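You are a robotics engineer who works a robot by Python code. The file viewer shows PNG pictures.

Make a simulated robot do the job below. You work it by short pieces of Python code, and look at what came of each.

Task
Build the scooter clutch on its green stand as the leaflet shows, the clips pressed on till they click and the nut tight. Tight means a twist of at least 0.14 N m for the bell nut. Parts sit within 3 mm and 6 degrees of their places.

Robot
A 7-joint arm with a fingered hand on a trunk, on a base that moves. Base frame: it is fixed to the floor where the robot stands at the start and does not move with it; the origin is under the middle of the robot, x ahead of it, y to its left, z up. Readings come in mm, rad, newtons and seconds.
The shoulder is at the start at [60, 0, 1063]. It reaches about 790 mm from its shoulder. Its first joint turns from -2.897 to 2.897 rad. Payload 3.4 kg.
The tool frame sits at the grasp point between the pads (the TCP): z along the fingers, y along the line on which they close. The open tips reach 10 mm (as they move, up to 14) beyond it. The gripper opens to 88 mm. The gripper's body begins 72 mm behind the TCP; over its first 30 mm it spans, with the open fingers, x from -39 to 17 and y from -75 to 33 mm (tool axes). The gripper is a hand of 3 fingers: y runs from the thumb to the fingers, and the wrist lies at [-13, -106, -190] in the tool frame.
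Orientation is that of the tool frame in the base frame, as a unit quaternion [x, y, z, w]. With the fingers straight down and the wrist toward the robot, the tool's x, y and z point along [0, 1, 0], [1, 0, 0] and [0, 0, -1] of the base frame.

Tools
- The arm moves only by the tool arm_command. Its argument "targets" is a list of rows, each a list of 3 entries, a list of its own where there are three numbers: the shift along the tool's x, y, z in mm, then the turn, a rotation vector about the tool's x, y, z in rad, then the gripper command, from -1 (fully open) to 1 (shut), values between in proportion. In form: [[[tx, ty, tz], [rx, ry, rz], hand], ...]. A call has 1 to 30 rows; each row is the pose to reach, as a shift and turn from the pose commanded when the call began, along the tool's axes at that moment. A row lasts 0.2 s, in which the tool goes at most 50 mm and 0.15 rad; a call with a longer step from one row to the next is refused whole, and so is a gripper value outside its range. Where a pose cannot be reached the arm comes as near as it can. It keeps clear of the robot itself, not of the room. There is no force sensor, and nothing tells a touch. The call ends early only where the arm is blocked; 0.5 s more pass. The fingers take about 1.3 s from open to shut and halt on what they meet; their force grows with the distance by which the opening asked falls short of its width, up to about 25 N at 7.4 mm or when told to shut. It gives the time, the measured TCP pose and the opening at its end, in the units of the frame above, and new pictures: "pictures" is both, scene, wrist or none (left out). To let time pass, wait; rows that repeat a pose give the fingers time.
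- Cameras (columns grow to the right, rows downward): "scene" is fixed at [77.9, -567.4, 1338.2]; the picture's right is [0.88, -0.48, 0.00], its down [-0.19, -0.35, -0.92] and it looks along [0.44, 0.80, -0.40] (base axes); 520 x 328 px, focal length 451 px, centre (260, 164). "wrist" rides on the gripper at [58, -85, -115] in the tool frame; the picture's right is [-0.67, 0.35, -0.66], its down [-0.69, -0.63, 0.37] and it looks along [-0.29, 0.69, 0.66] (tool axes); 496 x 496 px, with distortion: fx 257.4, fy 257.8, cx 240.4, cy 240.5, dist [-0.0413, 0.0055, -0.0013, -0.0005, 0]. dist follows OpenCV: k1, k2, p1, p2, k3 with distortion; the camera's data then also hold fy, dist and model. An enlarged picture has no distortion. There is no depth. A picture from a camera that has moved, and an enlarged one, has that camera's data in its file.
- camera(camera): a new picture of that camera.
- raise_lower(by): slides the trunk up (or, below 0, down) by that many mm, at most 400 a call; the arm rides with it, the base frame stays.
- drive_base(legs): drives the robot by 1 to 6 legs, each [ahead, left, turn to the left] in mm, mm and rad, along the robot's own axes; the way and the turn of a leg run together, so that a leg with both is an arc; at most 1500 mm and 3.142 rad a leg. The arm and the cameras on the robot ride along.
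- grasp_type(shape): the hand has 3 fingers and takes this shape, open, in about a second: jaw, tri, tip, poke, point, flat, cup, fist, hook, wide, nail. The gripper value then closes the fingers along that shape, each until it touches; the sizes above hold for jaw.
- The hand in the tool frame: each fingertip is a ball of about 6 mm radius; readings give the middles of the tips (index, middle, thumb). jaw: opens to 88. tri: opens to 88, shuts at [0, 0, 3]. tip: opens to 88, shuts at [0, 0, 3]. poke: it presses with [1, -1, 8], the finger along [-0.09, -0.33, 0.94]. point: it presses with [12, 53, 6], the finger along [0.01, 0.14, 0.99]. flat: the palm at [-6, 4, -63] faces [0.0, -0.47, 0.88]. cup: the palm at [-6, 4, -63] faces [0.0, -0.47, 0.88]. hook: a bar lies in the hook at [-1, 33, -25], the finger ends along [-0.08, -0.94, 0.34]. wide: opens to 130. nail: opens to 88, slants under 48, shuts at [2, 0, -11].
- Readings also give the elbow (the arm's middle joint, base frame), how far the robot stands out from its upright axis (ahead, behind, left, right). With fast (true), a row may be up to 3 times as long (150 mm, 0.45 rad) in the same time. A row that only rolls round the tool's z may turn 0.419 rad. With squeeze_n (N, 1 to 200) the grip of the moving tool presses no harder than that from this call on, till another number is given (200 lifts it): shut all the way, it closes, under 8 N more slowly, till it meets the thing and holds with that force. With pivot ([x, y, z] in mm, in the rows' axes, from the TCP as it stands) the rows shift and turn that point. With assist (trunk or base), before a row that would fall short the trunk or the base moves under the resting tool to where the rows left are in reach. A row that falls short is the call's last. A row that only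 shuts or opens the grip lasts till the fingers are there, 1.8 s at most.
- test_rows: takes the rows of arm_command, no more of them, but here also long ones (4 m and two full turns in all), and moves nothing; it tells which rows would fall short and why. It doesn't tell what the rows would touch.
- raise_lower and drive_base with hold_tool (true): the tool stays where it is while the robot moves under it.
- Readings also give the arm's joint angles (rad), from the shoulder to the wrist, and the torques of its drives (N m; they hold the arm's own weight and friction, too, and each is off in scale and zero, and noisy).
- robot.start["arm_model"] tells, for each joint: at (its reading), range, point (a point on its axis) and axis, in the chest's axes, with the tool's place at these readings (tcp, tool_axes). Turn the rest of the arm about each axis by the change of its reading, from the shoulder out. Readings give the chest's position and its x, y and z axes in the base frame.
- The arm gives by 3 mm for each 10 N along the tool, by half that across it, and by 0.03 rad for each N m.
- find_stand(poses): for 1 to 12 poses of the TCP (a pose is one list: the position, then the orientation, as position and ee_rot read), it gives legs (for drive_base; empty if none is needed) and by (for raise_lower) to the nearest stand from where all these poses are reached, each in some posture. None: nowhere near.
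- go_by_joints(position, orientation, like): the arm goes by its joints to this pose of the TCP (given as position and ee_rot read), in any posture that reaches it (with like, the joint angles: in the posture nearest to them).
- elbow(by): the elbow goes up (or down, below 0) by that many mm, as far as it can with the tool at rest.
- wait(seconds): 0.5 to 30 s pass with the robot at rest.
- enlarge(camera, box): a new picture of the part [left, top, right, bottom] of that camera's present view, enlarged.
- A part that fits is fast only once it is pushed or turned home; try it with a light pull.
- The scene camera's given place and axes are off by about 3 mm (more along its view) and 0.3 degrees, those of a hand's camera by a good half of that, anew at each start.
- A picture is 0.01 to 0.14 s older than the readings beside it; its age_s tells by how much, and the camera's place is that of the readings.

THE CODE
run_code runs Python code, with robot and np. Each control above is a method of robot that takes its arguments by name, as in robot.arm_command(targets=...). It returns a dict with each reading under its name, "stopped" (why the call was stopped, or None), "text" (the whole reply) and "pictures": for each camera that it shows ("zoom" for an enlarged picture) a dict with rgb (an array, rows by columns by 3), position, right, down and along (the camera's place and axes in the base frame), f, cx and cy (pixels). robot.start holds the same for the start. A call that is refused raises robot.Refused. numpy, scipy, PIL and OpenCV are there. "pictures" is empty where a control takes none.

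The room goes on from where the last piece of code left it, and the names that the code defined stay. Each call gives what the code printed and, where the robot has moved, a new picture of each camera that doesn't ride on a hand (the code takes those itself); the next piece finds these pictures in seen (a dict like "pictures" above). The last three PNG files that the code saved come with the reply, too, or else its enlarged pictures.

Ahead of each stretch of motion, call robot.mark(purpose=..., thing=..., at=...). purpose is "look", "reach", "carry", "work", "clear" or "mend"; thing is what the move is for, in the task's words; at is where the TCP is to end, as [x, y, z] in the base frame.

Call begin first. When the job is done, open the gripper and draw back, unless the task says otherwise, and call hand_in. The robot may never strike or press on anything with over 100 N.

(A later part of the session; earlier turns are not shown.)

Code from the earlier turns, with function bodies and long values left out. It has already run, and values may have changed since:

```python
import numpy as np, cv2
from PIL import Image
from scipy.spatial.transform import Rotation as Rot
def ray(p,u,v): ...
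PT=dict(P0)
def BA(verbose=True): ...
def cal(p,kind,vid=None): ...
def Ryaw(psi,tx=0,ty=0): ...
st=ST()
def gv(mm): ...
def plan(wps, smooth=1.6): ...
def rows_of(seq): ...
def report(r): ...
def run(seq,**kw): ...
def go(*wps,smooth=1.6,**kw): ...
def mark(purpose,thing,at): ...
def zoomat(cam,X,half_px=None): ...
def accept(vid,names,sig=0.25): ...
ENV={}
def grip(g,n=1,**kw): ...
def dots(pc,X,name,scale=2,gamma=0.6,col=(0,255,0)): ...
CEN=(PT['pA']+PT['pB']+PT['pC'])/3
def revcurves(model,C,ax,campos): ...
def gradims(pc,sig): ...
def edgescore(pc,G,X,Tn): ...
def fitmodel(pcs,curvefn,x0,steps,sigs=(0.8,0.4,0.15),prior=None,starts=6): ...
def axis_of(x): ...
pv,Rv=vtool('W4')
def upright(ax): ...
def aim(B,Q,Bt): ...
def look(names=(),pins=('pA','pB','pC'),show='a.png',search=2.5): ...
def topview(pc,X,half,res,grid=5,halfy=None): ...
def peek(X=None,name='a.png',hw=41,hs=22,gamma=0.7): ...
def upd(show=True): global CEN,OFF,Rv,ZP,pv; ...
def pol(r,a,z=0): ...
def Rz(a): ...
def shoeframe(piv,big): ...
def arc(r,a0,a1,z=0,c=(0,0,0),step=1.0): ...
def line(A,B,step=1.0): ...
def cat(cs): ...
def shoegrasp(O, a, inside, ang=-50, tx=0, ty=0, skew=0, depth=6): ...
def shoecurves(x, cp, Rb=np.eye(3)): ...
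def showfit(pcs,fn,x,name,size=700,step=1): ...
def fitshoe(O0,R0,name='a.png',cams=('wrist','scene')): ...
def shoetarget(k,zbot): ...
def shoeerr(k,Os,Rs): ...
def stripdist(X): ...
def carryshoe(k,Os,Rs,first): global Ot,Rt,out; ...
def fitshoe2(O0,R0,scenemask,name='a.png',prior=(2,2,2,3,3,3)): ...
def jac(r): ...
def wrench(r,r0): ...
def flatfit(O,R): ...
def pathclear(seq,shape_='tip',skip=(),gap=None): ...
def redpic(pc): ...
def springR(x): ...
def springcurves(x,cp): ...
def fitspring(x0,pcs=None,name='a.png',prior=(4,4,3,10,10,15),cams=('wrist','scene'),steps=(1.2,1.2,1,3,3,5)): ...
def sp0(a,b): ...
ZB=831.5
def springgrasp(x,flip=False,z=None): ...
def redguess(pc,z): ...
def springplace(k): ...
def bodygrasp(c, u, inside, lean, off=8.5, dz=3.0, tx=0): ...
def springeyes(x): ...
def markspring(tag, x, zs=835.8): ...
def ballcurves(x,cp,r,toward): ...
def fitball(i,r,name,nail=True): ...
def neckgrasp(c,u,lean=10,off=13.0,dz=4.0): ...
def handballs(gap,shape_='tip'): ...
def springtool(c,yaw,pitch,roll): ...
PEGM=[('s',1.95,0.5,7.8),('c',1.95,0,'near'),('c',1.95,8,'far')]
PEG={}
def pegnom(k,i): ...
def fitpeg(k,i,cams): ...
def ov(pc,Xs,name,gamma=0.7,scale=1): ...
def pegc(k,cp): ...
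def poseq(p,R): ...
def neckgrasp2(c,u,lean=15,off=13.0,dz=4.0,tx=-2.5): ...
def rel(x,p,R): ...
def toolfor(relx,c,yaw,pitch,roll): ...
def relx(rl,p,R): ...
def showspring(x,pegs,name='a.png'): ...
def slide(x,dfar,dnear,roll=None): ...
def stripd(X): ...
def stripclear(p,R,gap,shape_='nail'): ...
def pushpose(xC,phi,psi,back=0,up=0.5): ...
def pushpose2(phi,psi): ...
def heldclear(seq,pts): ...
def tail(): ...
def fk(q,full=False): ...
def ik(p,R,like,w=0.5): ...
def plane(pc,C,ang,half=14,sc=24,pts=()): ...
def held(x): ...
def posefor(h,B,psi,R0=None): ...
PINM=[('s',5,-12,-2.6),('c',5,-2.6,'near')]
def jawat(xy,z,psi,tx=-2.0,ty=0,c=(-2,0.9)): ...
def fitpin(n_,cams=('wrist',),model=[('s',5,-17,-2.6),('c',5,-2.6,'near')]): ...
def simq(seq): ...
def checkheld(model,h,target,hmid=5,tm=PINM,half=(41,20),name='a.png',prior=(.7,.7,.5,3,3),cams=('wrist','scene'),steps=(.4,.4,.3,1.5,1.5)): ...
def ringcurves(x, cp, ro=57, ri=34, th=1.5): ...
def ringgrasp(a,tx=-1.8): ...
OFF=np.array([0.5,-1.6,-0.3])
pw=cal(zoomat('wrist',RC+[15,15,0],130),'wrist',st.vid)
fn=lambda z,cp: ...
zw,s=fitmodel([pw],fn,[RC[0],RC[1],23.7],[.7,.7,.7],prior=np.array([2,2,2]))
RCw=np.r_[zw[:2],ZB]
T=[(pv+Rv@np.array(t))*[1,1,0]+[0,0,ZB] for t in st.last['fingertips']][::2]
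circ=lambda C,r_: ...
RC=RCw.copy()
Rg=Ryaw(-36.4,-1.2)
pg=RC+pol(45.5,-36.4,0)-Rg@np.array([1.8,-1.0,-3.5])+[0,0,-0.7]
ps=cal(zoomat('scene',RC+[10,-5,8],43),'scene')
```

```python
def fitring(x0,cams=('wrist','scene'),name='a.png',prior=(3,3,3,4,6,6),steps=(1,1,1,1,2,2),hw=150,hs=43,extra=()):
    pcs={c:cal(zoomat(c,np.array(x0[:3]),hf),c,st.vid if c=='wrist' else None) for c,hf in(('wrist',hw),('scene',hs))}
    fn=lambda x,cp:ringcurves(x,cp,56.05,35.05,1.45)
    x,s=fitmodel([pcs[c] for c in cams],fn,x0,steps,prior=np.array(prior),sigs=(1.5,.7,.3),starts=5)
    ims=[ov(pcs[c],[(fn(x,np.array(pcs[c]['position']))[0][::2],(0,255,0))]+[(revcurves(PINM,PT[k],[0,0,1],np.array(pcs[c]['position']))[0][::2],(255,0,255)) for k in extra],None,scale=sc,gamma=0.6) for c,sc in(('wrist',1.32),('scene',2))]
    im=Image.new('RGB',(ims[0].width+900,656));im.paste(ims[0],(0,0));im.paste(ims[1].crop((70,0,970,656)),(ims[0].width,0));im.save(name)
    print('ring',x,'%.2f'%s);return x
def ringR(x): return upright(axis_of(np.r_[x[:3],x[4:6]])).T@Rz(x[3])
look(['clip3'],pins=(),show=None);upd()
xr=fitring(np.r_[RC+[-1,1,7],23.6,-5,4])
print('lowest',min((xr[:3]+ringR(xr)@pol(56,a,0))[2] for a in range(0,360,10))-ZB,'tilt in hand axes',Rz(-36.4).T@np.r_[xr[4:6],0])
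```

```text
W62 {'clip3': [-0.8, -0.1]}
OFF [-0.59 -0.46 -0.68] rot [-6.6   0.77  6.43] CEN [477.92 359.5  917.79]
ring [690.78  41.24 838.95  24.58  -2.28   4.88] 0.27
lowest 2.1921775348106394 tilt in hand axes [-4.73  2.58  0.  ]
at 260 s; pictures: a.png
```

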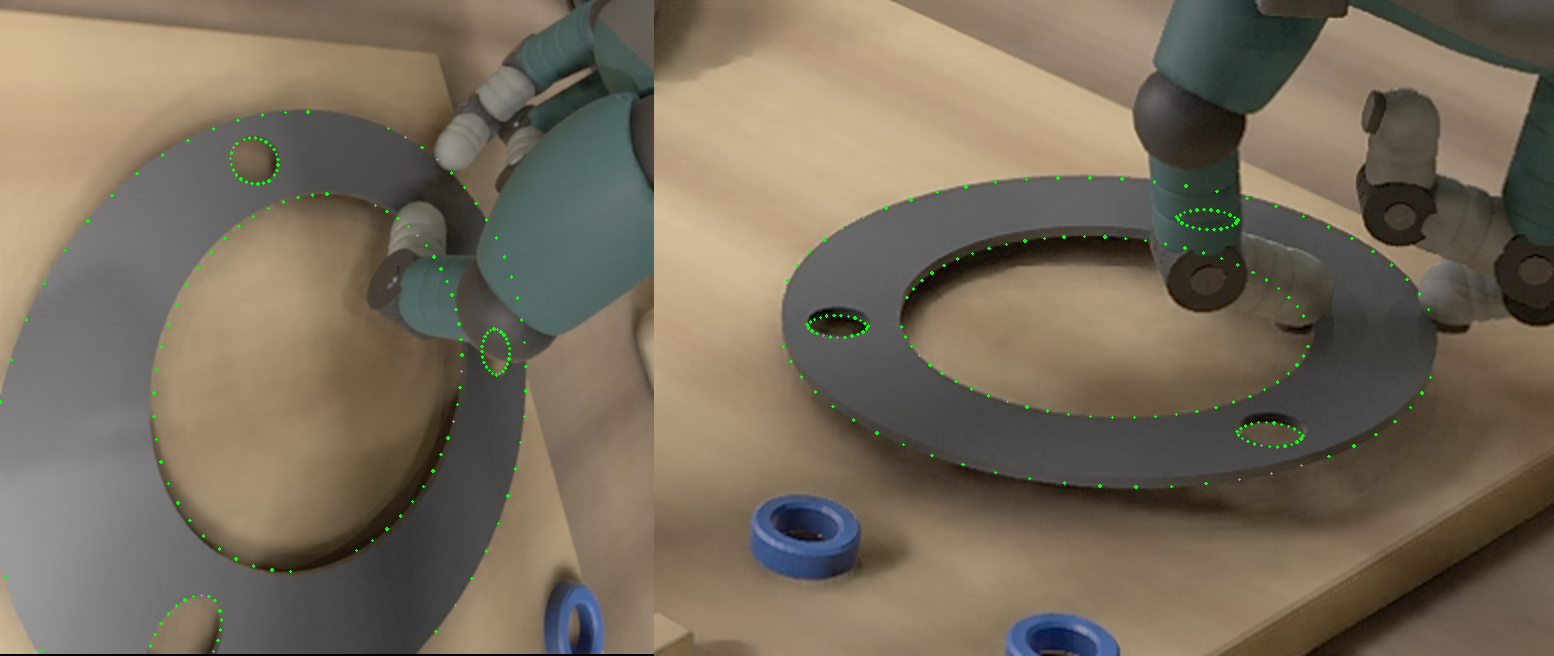

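```python
ps=cal(zoomat('scene',RC+[10,-5,8],43),'scene')
def ontool(pc,u,v,xt):
    o,d=ray(pc,u,v);o=Rv.T@(o-pv);d=Rv.T@d;return o+d*(xt-o[0])/d[0]
for nm,(u,v),xt in(('knuckle face',(604,307),-6.5),('MCP',(587,128),1.5),('MCP left',(526,128),1.5),('pad front',(744,320),2.4),('knuckle back',(560,307),-6.5),('seg left',(543,220),1.5),('base left',(548,75),1.5)):
    print(nm,ontool(ps,u/2.2,v/2.2,xt))
hR=(Rv.T@(xr[:3]-pv),Rv.T@ringR(xr));print(hR[0])
AP=np.mean([np.degrees(np.arctan2(*(PT[k]-CEN)[1::-1]))-a for k,a in(('pA',-120),('pB',0),('pC',120))]);print('pin B azimuth',AP,[np.linalg.norm((PT[k]-CEN)[:2]) for k in('pA','pB','pC')])
AG=AP+60;ug=pol(1,AG,0);tg=pol(1,AG+90,0)
def ringpose(h,tilt,znear,out=0):
    Rr=Rot.from_rotvec(tg*np.radians(tilt)).as_matrix()@Rz(AP+120)   # first hole over pin C
    near=np.r_[CEN[:2],znear]+ug*(23+out);C=near-Rot.from_rotvec(tg*np.radians(tilt)).as_matrix()@(ug*23)
    R=Rr@h[1].T;return C-R@h[0],R
def thumbclear(p,R):
    Bs=[((1.5,-36.5,-41),9.8)]+[(b,8.2) for b in np.linspace([1.5,-36,-34],[2,-33.5,-20],4)]+[((x,-33.3,-12.7),6.9) for x in(-3,2,7)]
    o=[]
    for b,r_ in Bs:
        X=p+R@np.array(b);dr=np.linalg.norm(X[:2]-CEN[:2])-6;dz=X[2]-953.3;o.append(round(float((np.hypot(dr,dz) if dz>0 else dr)-r_),1))
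    return o
for tilt in(0,3,6,9):
    p,R=ringpose(hR,tilt,913);print(tilt,np.round(p,1),'psi %.1f yz %.1f'%(np.degrees(np.arctan2(R[1,1],R[0,1])),np.degrees(np.arcsin(R[2,1]))),thumbclear(p,R))
```

```text
knuckle face [ -6.5  -32.63 -15.11]
MCP [  1.5  -36.67 -42.57]
MCP left [  1.5  -45.99 -42.12]
pad front [ 2.4  -9.36 -8.86]
knuckle back [ -6.5  -39.38 -14.75]
seg left [  1.5  -42.04 -25.82]
base left [  1.5  -43.4  -51.65]
[  1.84 -47.97   0.35]
pin B azimuth -32.84533552083496 [np.float64(45.9944446784839), np.float64(46.09425515070212), np.float64(46.00514699156143)]
0 [521.6 379.3 910.5] psi 26.6 yz -3.3 [-1.8, -0.2, 0.4, 0.9, 1.4, 3.4, 2.5, 3.2]
3 [521.4 379.2 909.2] psi 26.6 yz -6.3 [0.3, 1.6, 1.9, 2.2, 2.5, 4.0, 3.2, 3.8]
6 [521.2 379.1 907.9] psi 26.6 yz -9.3 [2.5, 3.4, 3.4, 3.5, 3.5, 4.6, 3.8, 4.5]
9 [521.  379.  906.6] psi 26.6 yz -12.3 [4.6, 5.2, 5.0, 4.8, 4.6, 5.3, 4.5, 5.2]
at 260 s; pictures: 1164_zoom.png
```

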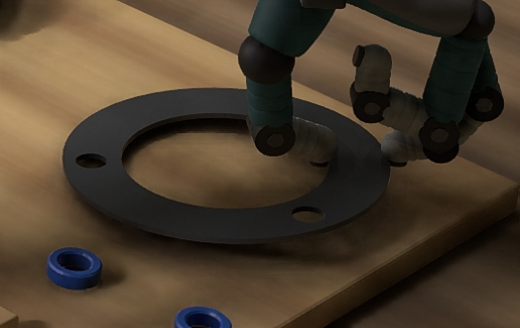

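```python
OFF=np.array([0.0,-0.9,-0.5])
pH,RH=ringpose(hR,5,922.5,2.5);pT,_=ringpose(hR,5,966,9);pM,_=ringpose(hR,5,940,8)
Rm=Ryaw(-28,3.5)
seq=plan([dict(p=st.p+[-6,3,25],R=Ryaw(-35,2.5),v=14),dict(p=[640,150,935],R=Ryaw(-8,5,-1),v=40),dict(p=pT-OFF+[18,-35,4],R=RH,v=40),dict(p=pT-OFF,v=22),dict(p=pM-OFF,v=14),dict(p=pH-OFF,v=9)])
rp=[(hR[0]+hR[1]@pol(r_,a,0),0) for r_ in(35,42,49,56) for a in range(0,360,10)]
print(len(seq),[heldclear([s],rp)[:2] for s in seq]);print([min(thumbclear(p+OFF,R)) for p,R,g in seq[-8:]])
print(robot.test_rows(targets=rows_of(seq))['text']);print(simq(seq)[::3])
```

```text
20 [(73.4, 'bell'), (71.7, 'bell'), (61.0, 'bell'), (38.8, 'bell'), (29.3, 'bell'), (41.1, 'bell'), (52.4, 'hub'), (56.4, 'hub'), (62.8, 'hub'), (55.7, 'pB'), (42.0, 'pB'), (20.5, 'shaft'), (17.4, 'shaft'), (18.9, 'shaft'), (24.4, 'shaft'), (21.1, 'shaft'), (21.1, 'shaft'), (14.5, 'pC'), (7.1, 'pC'), (4.5, 'pC')]
[44.8, 30.8, 24.0, 16.3, 11.3, 8.7, 6.3, 5.4]
every row is in reach
fingertips at the last pose, as now bent (base frame): [[533.0, 388.0, 926.0], [530.0, 374.0, 967.0], [509.0, 375.0, 930.0]]
[[-0.51  1.21 -0.78  1.02  0.34  0.61  0.73]
 [-0.58  1.01 -0.71  1.19  0.32  0.62  0.55]
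 [-0.76  0.75 -0.65  1.43  0.25  0.58  0.36]
 [-0.86  0.64 -0.53  1.46  0.23  0.61  0.22]
 [-0.92  0.66 -0.39  1.34  0.24  0.69  0.09]
 [-0.99  0.72 -0.39  1.29  0.23  0.68  0.17]
 [-1.    0.74 -0.38  1.35  0.24  0.6   0.16]]
at 260 s; pictures: scene
```

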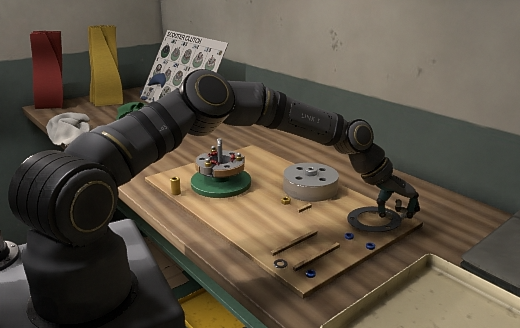

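```python
seq=plan([dict(p=st.p+[-6,3,25],R=Ryaw(-35,2.5),v=14),dict(p=[640,150,940],R=Ryaw(-8,5,-1),v=40),dict(p=pT-OFF+[18,-35,10],R=RH,v=40),dict(p=pT-OFF+[0,0,4],v=20)],smooth=2.0)
mark('carry','ring plate',pH)
r=run(seq,squeeze_n=10)
look([],show='b.png')
```

```text
Traceback (most recent call last):
  File "code168", line 3, in <module>
    r=run(seq,squeeze_n=10)
  File "code8", line 40, in run
    report(r)
    ~~~~~~^^^
  File "code8", line 33, in report
    dp=np.array(r['position'])-st.p; dr=Rot.from_matrix(Rm(r)@st.R.T).as_rotvec()*1e3
                                                        ~~^^^
TypeError: 'numpy.ndarray' object is not callable
at 264 s; pictures: scene
```

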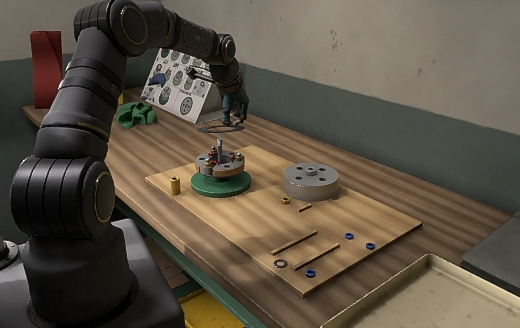

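```python
def Rm(r): return Rot.from_quat(r['ee_rot']).as_matrix()
report(st.last)
look([],show='b.png')
```

```text
t 264.4 pos [528.1, 382.7, 965.9] err [-1.22 -1.46  0.06] rot err mrad [-6.93 -1.92  1.33] gap 12.0 stopped None
  tips [[2.5, 12.2, -8.8], [-7.0, -1.7, -50.3], [2.4, -15.4, -11.5]] q [-1.0, 0.7, -0.407, 1.265, 0.229, 0.733, 0.164] tq [0.26, -13.21, -1.47, -5.65, 0.01, -0.29, 0.05]
W63 {'pA': [-1.1, 2.5], 'pB': [-0.5, -0.3], 'pC': [-1.7, 2.3]}
at 264 s; pictures: b.png
```

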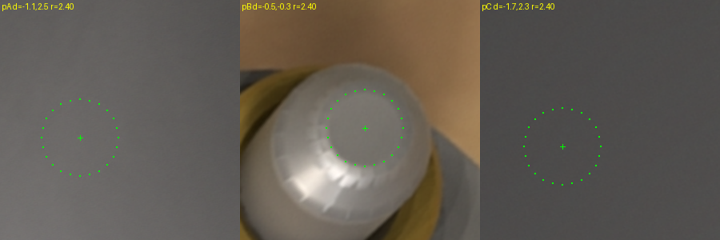

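```python
accept(st.vid,['pB'],0.25);BA(False);upd()
def ringx(h,p,R):
    Rr=R@h[1];ax=Rr[:,2];Y=upright(ax)@Rr
    return np.r_[p+R@h[0],np.degrees(np.arctan2(Y[1,0],Y[0,0])),np.degrees(np.arctan(ax[:2]/ax[2]))]
x0=ringx(hR,pv,Rv);print(x0)
xr=fitring(x0,extra=('pA','pB','pC'))
hR2=(Rv.T@(xr[:3]-pv),Rv.T@ringR(xr));print(hR2[0],np.degrees(Rot.from_matrix(hR2[1]@hR[1].T).as_rotvec()))
```

```text
OFF [-1.11 -1.01  0.95] rot [-5.81  1.45 -0.21] CEN [477.91 359.49 917.83]
[484.9  363.59 973.63  87.13   4.54   2.62]
ring [485.58 364.27 975.28  87.22   3.1   10.8 ] 0.32
[  2.21 -47.32  -1.41] [ 2.33 -7.92  0.82]
at 264 s; pictures: a.png
```

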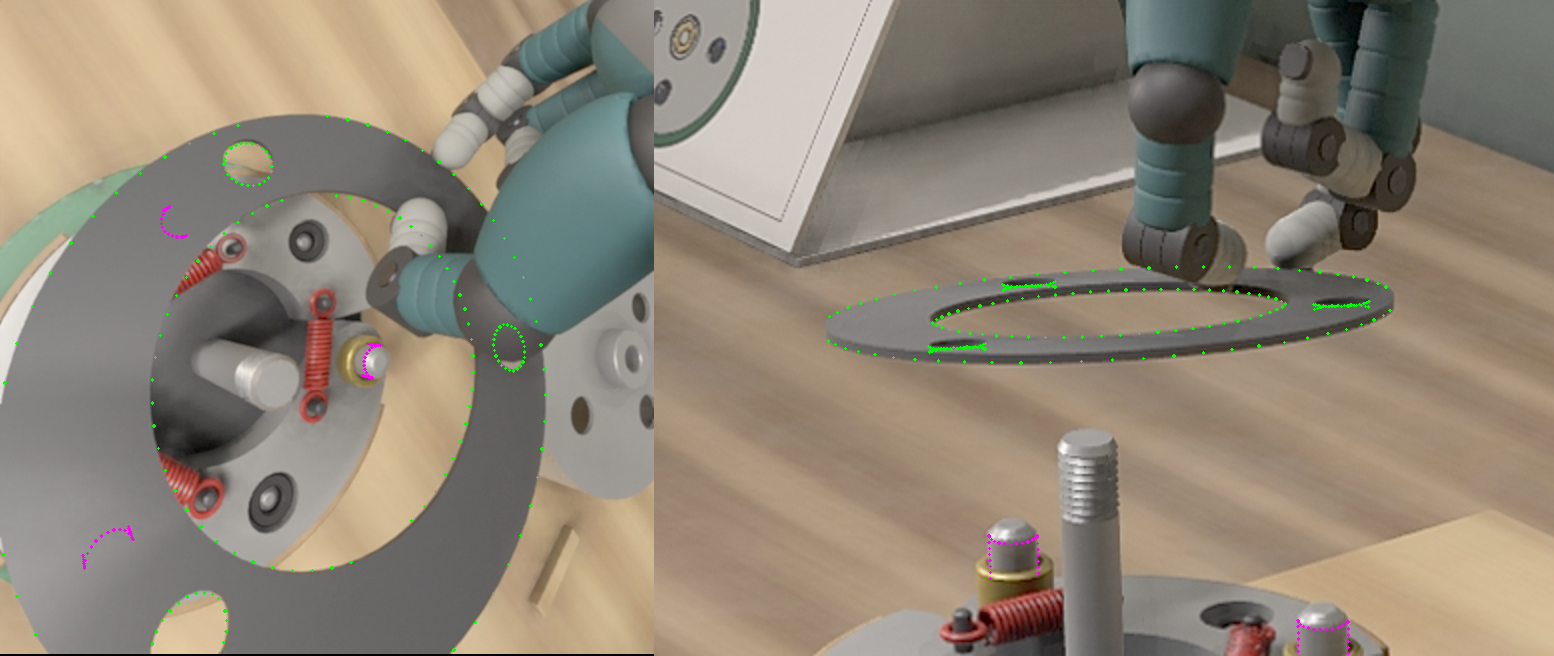

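```python
hR=hR2
pH,RH=ringpose(hR,5,923,1.5);pM,_=ringpose(hR,5,945,7)
print('psi %.1f yz %.1f xz %.1f'%(np.degrees(np.arctan2(RH[1,1],RH[0,1])),np.degrees(np.arcsin(RH[2,1])),np.degrees(np.arcsin(RH[2,0]))))
OFF=np.array([-0.5,-1.0,0.2])
seq=plan([dict(p=pM-OFF,R=RH,v=12),dict(p=pH-OFF,v=9)])
rp=[(hR[0]+hR[1]@pol(r_,a,0),0) for r_ in(35,42,49,56) for a in range(0,360,10)]
print(len(seq),[heldclear([s],rp)[:2] for s in seq]);print([min(thumbclear(p+OFF,R)) for p,R,g in seq],thumbclear(*ringpose(hR,5,912)))
r=run(seq,squeeze_n=10)
look([],show='b.png')
```

```text
psi 27.2 yz -5.9 xz 10.2
7 [(29.0, 'shaft'), (23.6, 'shaft'), (21.6, 'shaft'), (21.8, 'pC'), (14.1, 'pC'), (7.4, 'pC'), (5.0, 'pC')]
[25.7, 17.8, 10.9, 8.0, 5.6, 3.8, 3.2] [0.9, 1.8, 1.8, 1.8, 1.9, 3.8, 2.4, 2.6]
t 266.1 pos [522.2, 379.6, 918.9] err [-0.21 -1.3   0.74] rot err mrad [-2.25  1.86  1.67] gap 12.0 stopped None
  tips [[2.5, 12.2, -8.8], [-7.0, -1.7, -50.3], [2.3, -15.1, -11.0]] q [-0.873, 0.677, -0.255, 1.464, 0.382, 0.475, 0.017] tq [0.0, -12.06, -0.97, -5.43, 0.06, -0.34, 0.09]
W64 {'pA': [-2.5, 1.7], 'pB': [-2.5, -0.4], 'pC': [-1.2, -0.3]}
at 266 s; pictures: scene, b.png
```

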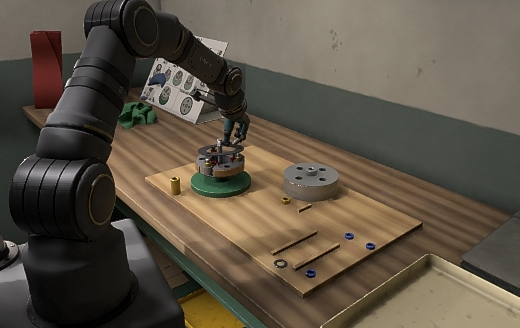

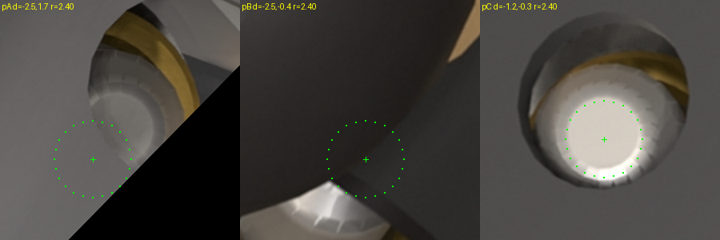

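```python
accept(st.vid,['pC'],0.2);BA(False);upd()
pw=cal(zoomat('wrist',np.r_[CEN[:2],915],130),'wrist',st.vid);cp=np.array(pw['position'])
SH=np.r_[CEN[:2],953.3]
def standcurves(cp):
    cs=[revcurves(PEGM,PEG[k],[0,0,1],cp) for k in PEG]+[revcurves([('c',2.4,0,'all')],PT[k],[0,0,1],cp) for k in('pA','pB','pC')]+[revcurves([('s',6,-60,-18),('c',4.9,0,'all')],SH,[0,0,1],cp)]
    return np.concatenate([c[0] for c in cs])
ov(pw,[(standcurves(cp)[::2],(255,0,255))],'b.png',scale=2.2)
x0=ringx(hR,pv,Rv);print(x0)
xr=fitring(x0,extra=('pA','pB','pC'),prior=(2,2,2,3,5,5))
hR2=(Rv.T@(xr[:3]-pv),Rv.T@ringR(xr));print(hR2[0],np.degrees(Rot.from_matrix(hR2[1]@hR[1].T).as_rotvec()))
def holeerr(x): return {k:np.round(x[:3]+ringR(x)@pol(46,120*i,0)-PT[k],2).tolist() for i,k in enumerate(('pC','pA','pB'))}
print(holeerr(xr))
```

```text
OFF [ 0.44 -1.37 -0.99] rot [-2.73  2.77  1.69] CEN [477.88 359.48 917.9 ]
[480.31 359.79 923.99  87.25   4.61   2.45]
ring [480.53 359.76 924.18  87.69   1.33   8.05] 0.28
[  2.13 -47.15  -1.64] [-0.31 -6.48 -0.09]
{'pC': [2.21, -0.14, -0.24], 'pA': [2.89, 0.14, 10.22], 'pB': [2.84, 0.88, 8.87]}
at 266 s; pictures: b.png, a.png
```

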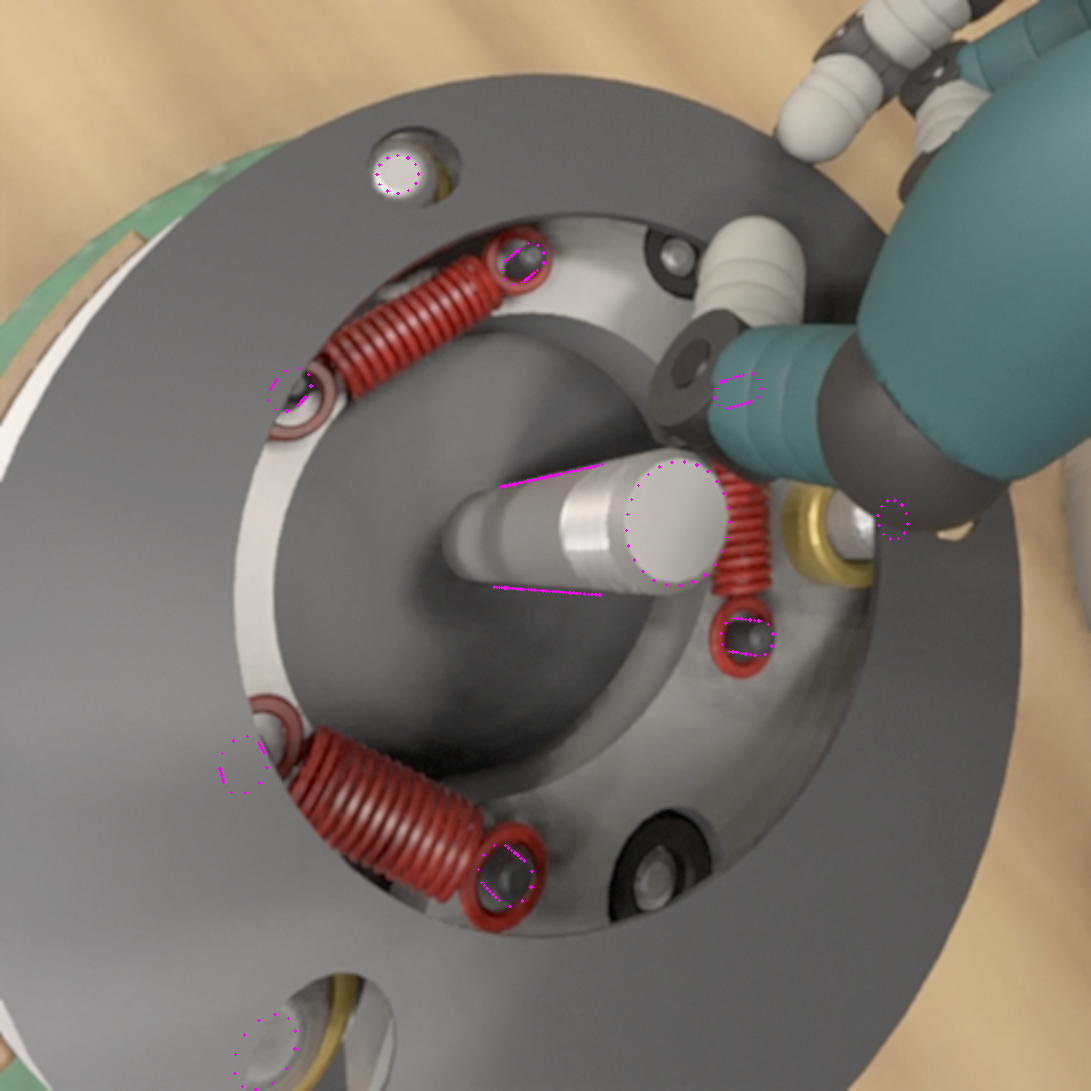

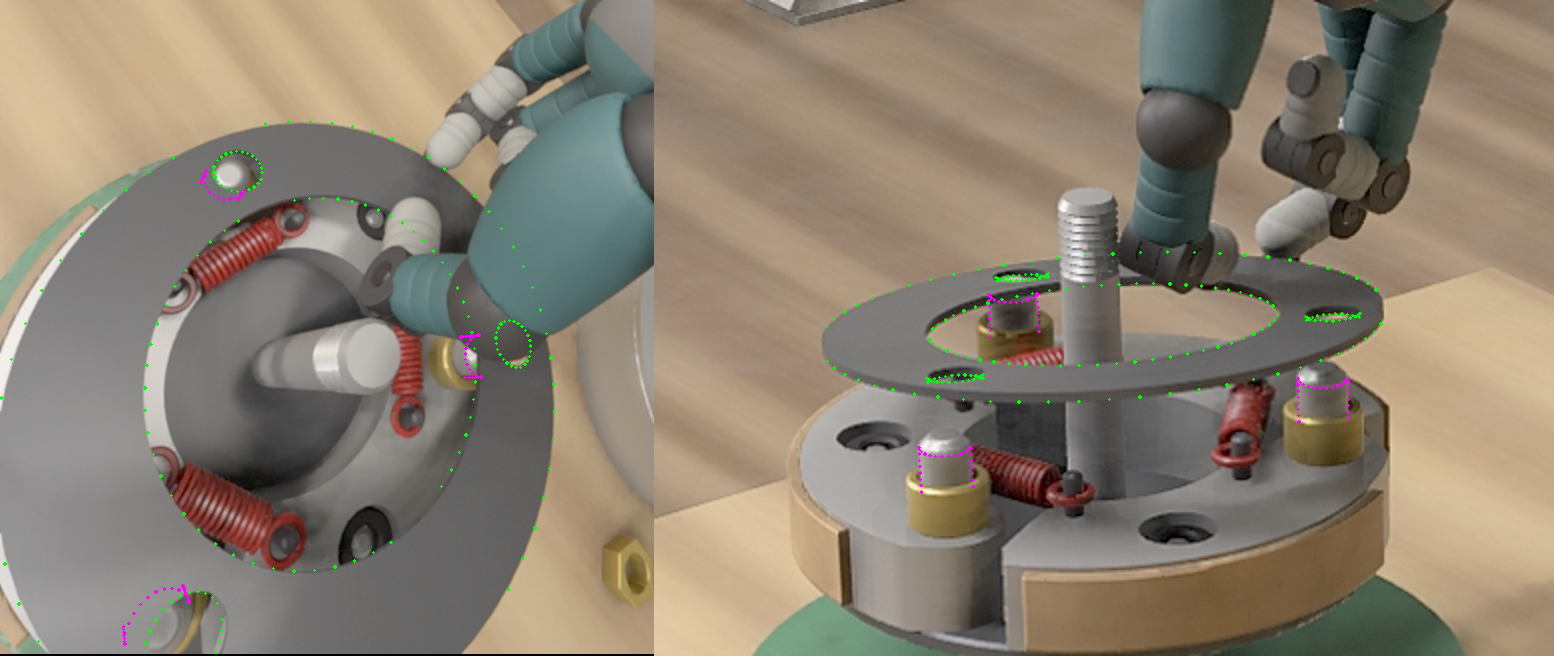

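```python
Q=Rz(AP+120-xr[3]);p1,R1=aim(xr[:3]-OFF,Q,np.r_[CEN[:2]+0.1*ug[:2],xr[2]+0.3]-OFF);print(p1-st.p)
p2=p1+[0,0,-7]
r=go(dict(p=p1,R=R1,v=2.2),dict(p=p2,v=3),smooth=1.0,squeeze_n=10)
look([],show=None);accept(st.vid,['pC'],0.2);BA(False);upd()
xr=fitring(ringx(hR2,pv,Rv),extra=('pA','pB','pC'),prior=(2,2,2,3,5,5));print(holeerr(xr),thumbclear(pv,Rv))
```

```text
[-2.38 -0.64  0.3 ]
t 267.5 pos [519.1, 378.0, 911.1] err [-0.93 -2.26 -0.36] rot err mrad [-4.1   0.62  2.09] gap 12.1 stopped None
  tips [[2.5, 12.2, -8.8], [-7.0, -1.7, -50.3], [2.3, -15.1, -11.0]] q [-0.881, 0.675, -0.257, 1.491, 0.382, 0.449, 0.028] tq [-0.48, -11.77, -0.4, -4.78, 0.14, -0.15, 0.04]
W65 {'pA': [0.6, 0.2], 'pB': [0.8, -2.5], 'pC': [1.0, 0.5]}
OFF [-0.75 -1.9  -0.36] rot [-3.76  4.47 -0.17] CEN [477.9  359.49 917.85]
ring [476.7  359.61 917.86  86.71   2.21   7.3 ] 0.27
{'pC': [-0.9, -0.28, -5.97], 'pA': [-1.27, 0.66, 4.22], 'pB': [-1.43, -0.01, 1.78]} [-0.1, 0.5, 0.4, 0.4, 0.5, 2.4, 1.0, 1.3]
at 268 s; pictures: scene, a.png
```

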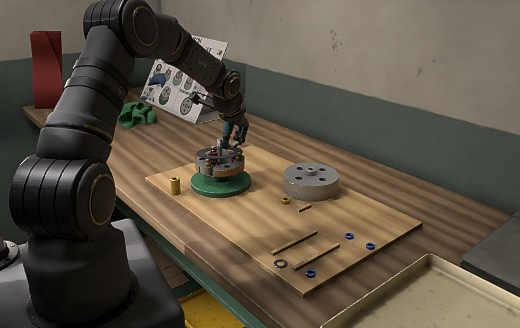

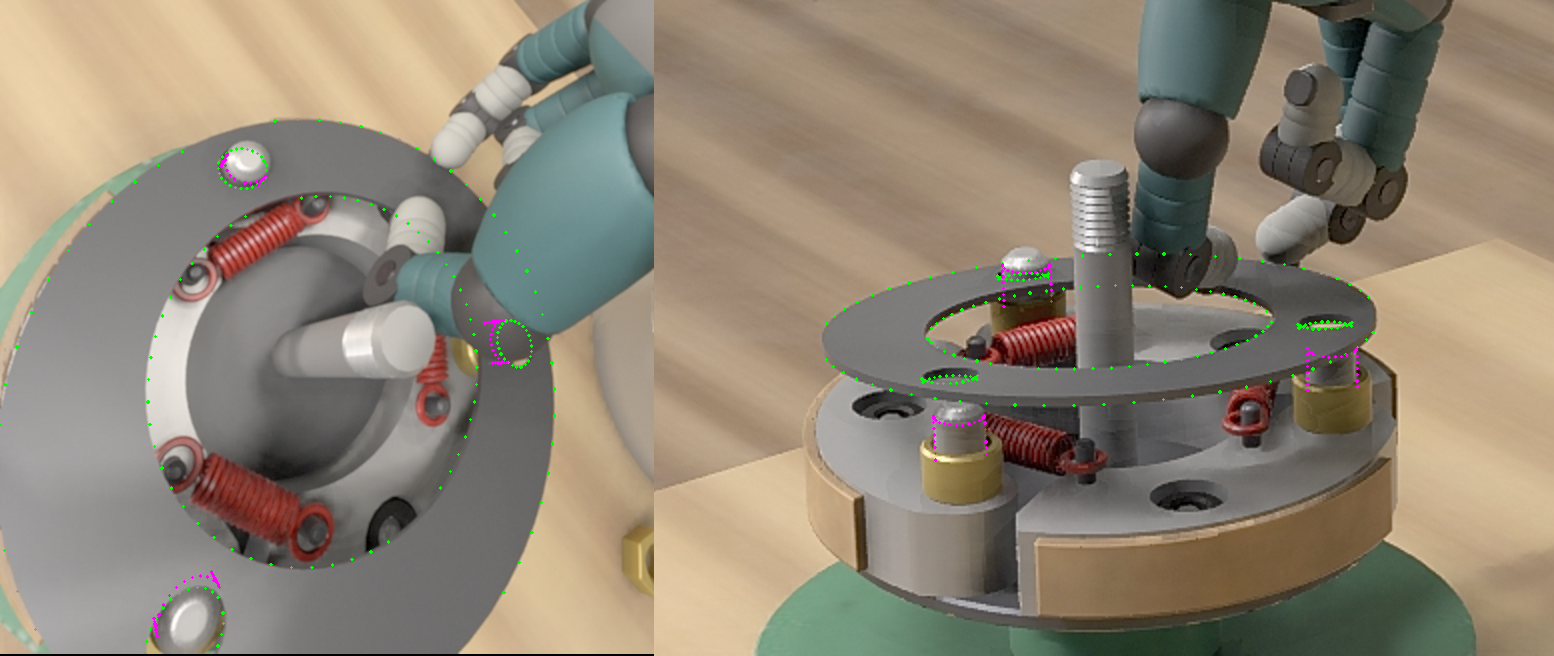

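```python
p1=st.p+[1.05,0,-0.6];p2=p1+[0,0,-4.6]
r=go(dict(p=p1,v=1.5),dict(p=p2,v=2),smooth=1.0,squeeze_n=10)
hR3=(Rv.T@(xr[:3]-pv),Rv.T@ringR(xr))
look([],show=None);accept(st.vid,['pC'],0.2);BA(False);upd()
x0=ringx(hR3,pv,Rv);x0[4:]=[3.5,3.5]
xr=fitring(x0,extra=('pA','pB','pC'),prior=(2,2,2,3,5,5));print(holeerr(xr),thumbclear(pv,Rv))
```

```text
t 268.9 pos [519.6, 378.7, 905.8] err [-1.48 -1.56 -0.46] rot err mrad [-4.1   0.62  2.09] gap 12.4 stopped None
  tips [[2.3, 12.0, -9.4], [-7.0, -1.7, -50.3], [2.3, -15.1, -11.0]] q [-0.876, 0.688, -0.251, 1.487, 0.386, 0.44, 0.024] tq [-0.3, -11.6, -0.49, -4.49, 0.07, -0.25, 0.0]
W66 {'pA': [1.9, 0.0], 'pB': [0.7, -1.9], 'pC': [1.2, -0.6]}
OFF [-0.59 -1.74  0.06] rot [-4.3   2.51  2.44] CEN [477.92 359.48 917.8 ]
ring [478.14 358.93 912.91  87.58   3.83   2.44] 0.25
{'pC': [-0.13, -0.57, -7.02], 'pA': [0.51, -0.82, -1.26], 'pB': [0.28, -0.24, -6.4]} [0.8, 1.7, 1.6, 1.6, 1.7, 3.6, 2.1, 2.3]
at 269 s; pictures: scene, a.png
```

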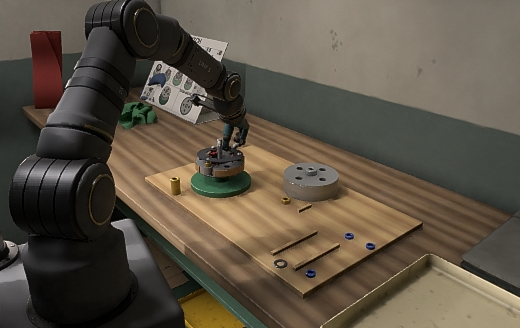

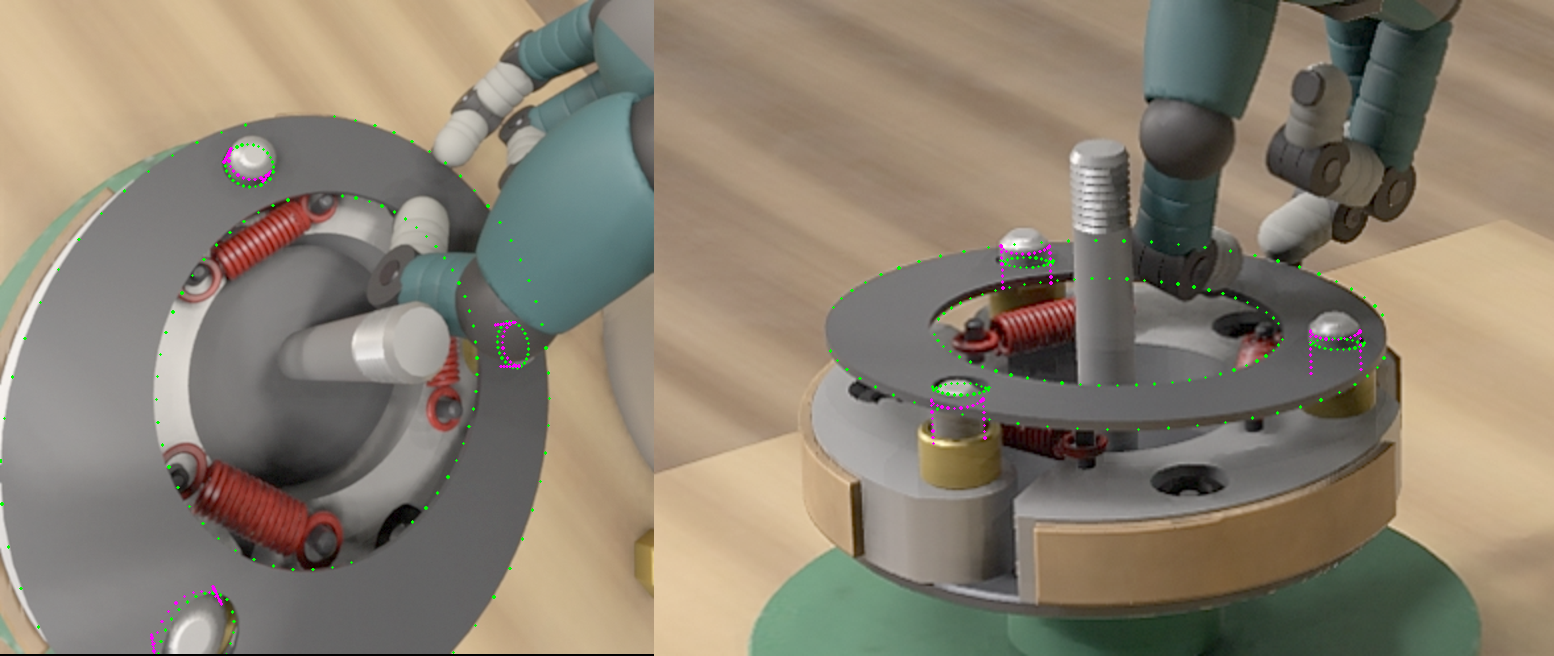

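```python
p1=st.p+[0,0.3,-1.3];p2=p1+0.6*ug
mark('clear','ring plate',p2+[0,0,40])
r=run([(p1,st.R,1),(p1,st.R,gv(16)),(p2,st.R,gv(22)),(p2,st.R,gv(22))],squeeze_n=10)
look([],show='b.png');accept(st.vid,['pC'],0.2);BA(False);upd()
xr=fitring(np.r_[CEN[:2],909.5,AP+120,0,0],extra=(),prior=(2,2,2,3,5,5));print(holeerr(xr),thumbclear(pv,Rv))
T=pv+Rv@np.array(st.last['fingertips'][2]);print('thumb r,z',np.linalg.norm((T-CEN)[:2]),T[2])
peek(T,'b.png',hw=45,hs=16)
```

```text
t 270.5 pos [520.8, 379.4, 905.3] err [-0.82 -1.43  0.34] rot err mrad [-6.84 -0.02  2.29] gap 22.6 stopped None
  tips [[2.4, 16.8, -9.1], [-7.0, -3.4, -40.0], [0.2, -17.9, -10.8]] q [-0.874, 0.693, -0.25, 1.482, 0.386, 0.442, 0.021] tq [0.12, -12.14, -0.85, -4.92, 0.08, -0.36, 0.05]
W67 {'pB': [-2.5, -2.4], 'pC': [-0.5, -1.2]}
OFF [-0.56 -1.83 -0.22] rot [-3.75  3.26  1.65] CEN [477.91 359.45 917.82]
ring [477.87 359.46 909.76  88.09  -0.05  -0.3 ] 0.25
{'pC': [-0.73, 0.05, -7.87], 'pA': [0.31, -0.72, -8.21], 'pB': [0.3, 0.68, -8.12]} [1.4, 2.3, 2.2, 2.3, 2.4, 4.2, 2.9, 3.0]
thumb r,z 30.8958069655428 917.2716248322918
at 271 s; pictures: scene, a.png, b.png
```

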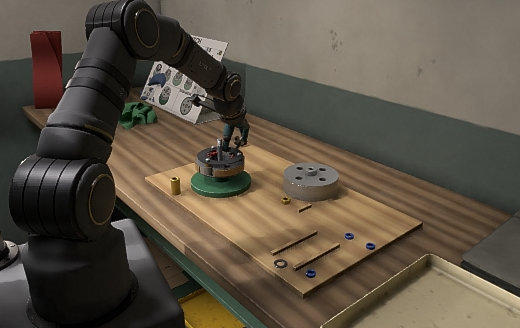

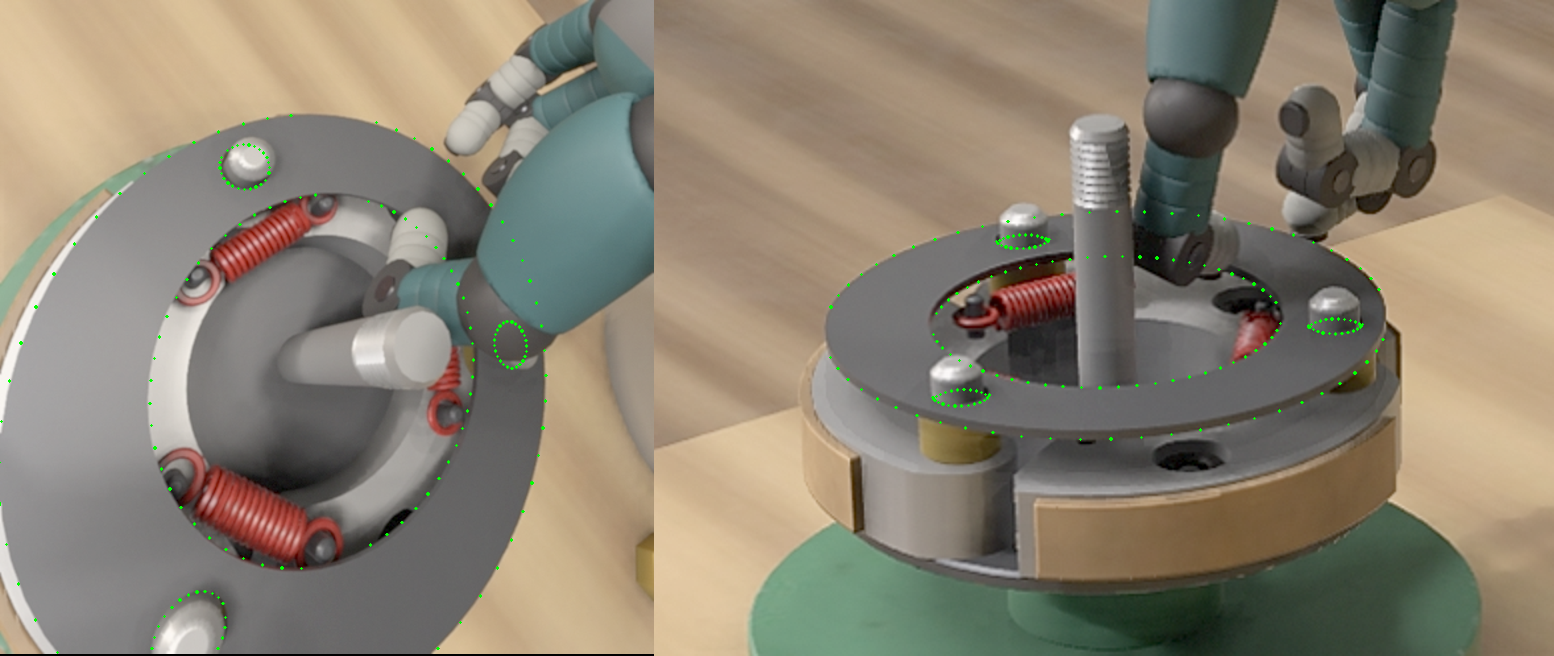

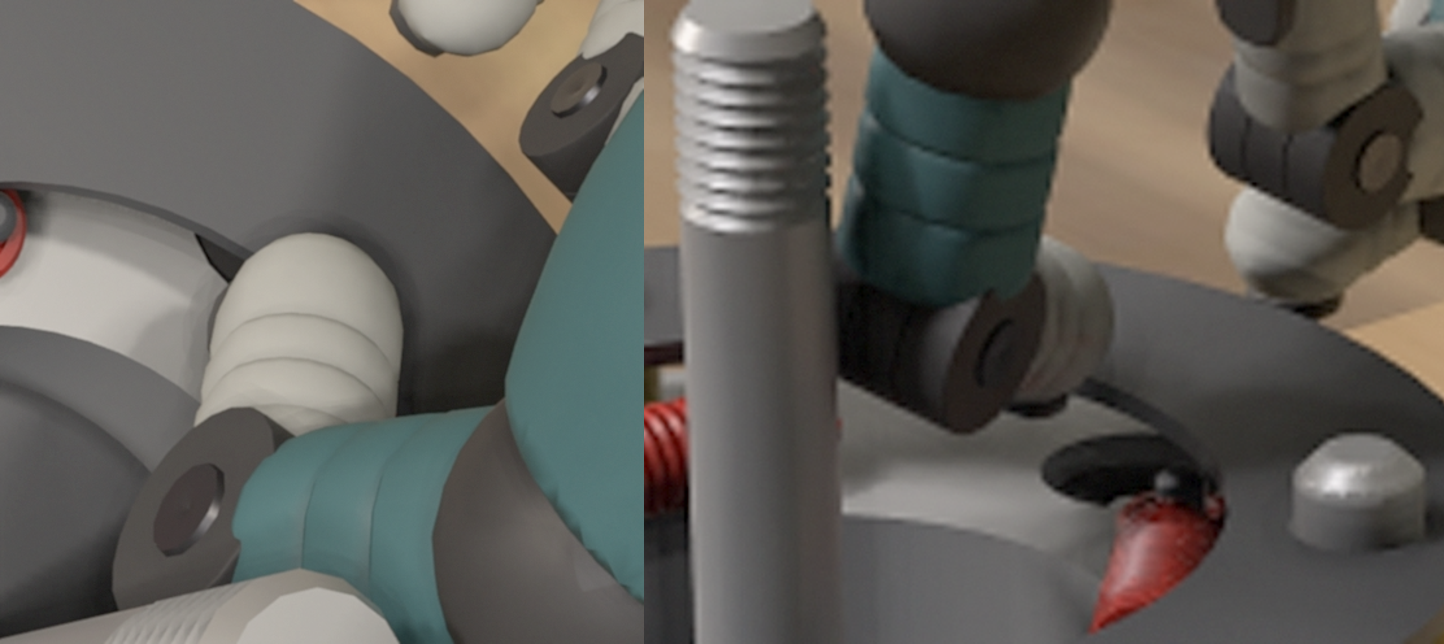

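```python
ENV['ring']=(CEN[:2].copy(),56,911.2)
def nailat(xy,zs,psi,tx=-1.5,c=(2.3,-1.8)):
    R=Ryaw(psi,tx);return np.r_[xy[:2],zs]-R@np.array([c[0],c[1],-3.5]),R
OFF=np.array([0.0,-1.2,-0.4])
pg,Rg=nailat(PT['clip3'],ZB,12);ph=pg+[0,0,11]-OFF
seq=plan([dict(p=st.p+[0,0,6]+0.3*ug,v=5),dict(p=st.p+[0,0,20]+8*ug,v=14),dict(p=[565,345,935],R=Ryaw(22,0,3),g=gv(28),v=38),dict(p=[600,130,905],R=Rg,v=48),dict(p=ph+[-3,18,28],v=45),dict(p=ph+[0,0,9],v=22),dict(p=ph,v=10)])
print(len(seq),pathclear(seq[2:],'nail'),[min(thumbclear(p+OFF,R)) for p,R,g in seq[:5]],stripclear(pg,Rg,28));print(robot.test_rows(targets=rows_of(seq))['text']);print(simq(seq)[::3])
```

```text
16 [(6.3, 'thumb', 'shaft', 0), (20.7, 'thumb', 'pB', 1), (23.2, 'thumb', 'pB', 2)] [1.9, 3.3, 9.8, 24.1, 51.1] {'thumb': 31.3, 'index': 68.7, 'middle': 61.9, 'flange': 81.7, 'cam': 85.0, 'tk': 31.3, 'ik': 79.5}
every row is in reach
fingertips at the last pose, as now bent (base frame): [[640.0, -24.0, 850.0], [621.0, -37.0, 880.0], [606.0, -33.0, 851.0]]
[[-0.88  0.69 -0.25  1.48  0.39  0.44  0.03]
 [-0.92  0.68 -0.35  1.45  0.32  0.46  0.08]
 [-0.78  0.55 -0.37  1.72  0.3   0.27 -0.04]
 [-0.27  0.48 -0.1   1.86  0.36  0.14 -0.34]
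 [ 0.39  0.62  0.34  1.8   0.32  0.11 -0.69]
 [ 0.49  0.73  0.4   1.76  0.29  0.08 -0.76]]
at 271 s; pictures: scene
```

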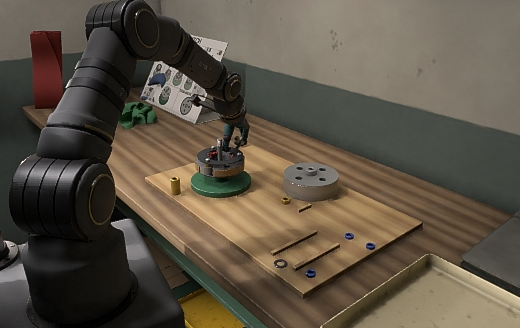

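```python
mark('reach','blue clip',pg)
r=run(seq)
look(['clip2','clip3','sp1'][:2],pins=(),show='a.png')
peek(PT['clip3'],'b.png',hw=70,hs=25)
ps=cal(zoomat('scene',np.r_[CEN[:2],908],32),'scene');dots(ps,[],'c.png',scale=2,gamma=0.7)
```

```text
t 274.9 pos [624.0, -29.6, 840.3] err [ 0.66 -0.88  0.85] rot err mrad [1.29 2.13 0.34] gap 27.1 stopped None
  tips [[1.4, 19.8, -9.9], [-7.0, -3.4, -40.0], [1.2, -19.9, -10.9]] q [0.48, 0.731, 0.394, 1.751, 0.302, 0.091, -0.766] tq [-0.48, -10.73, 1.74, -4.33, 0.06, -0.35, 0.1]
W68 {'clip2': [0.1, -0.4], 'clip3': [0.2, -0.8]}
at 275 s; pictures: scene, a.png, b.png, c.png
```

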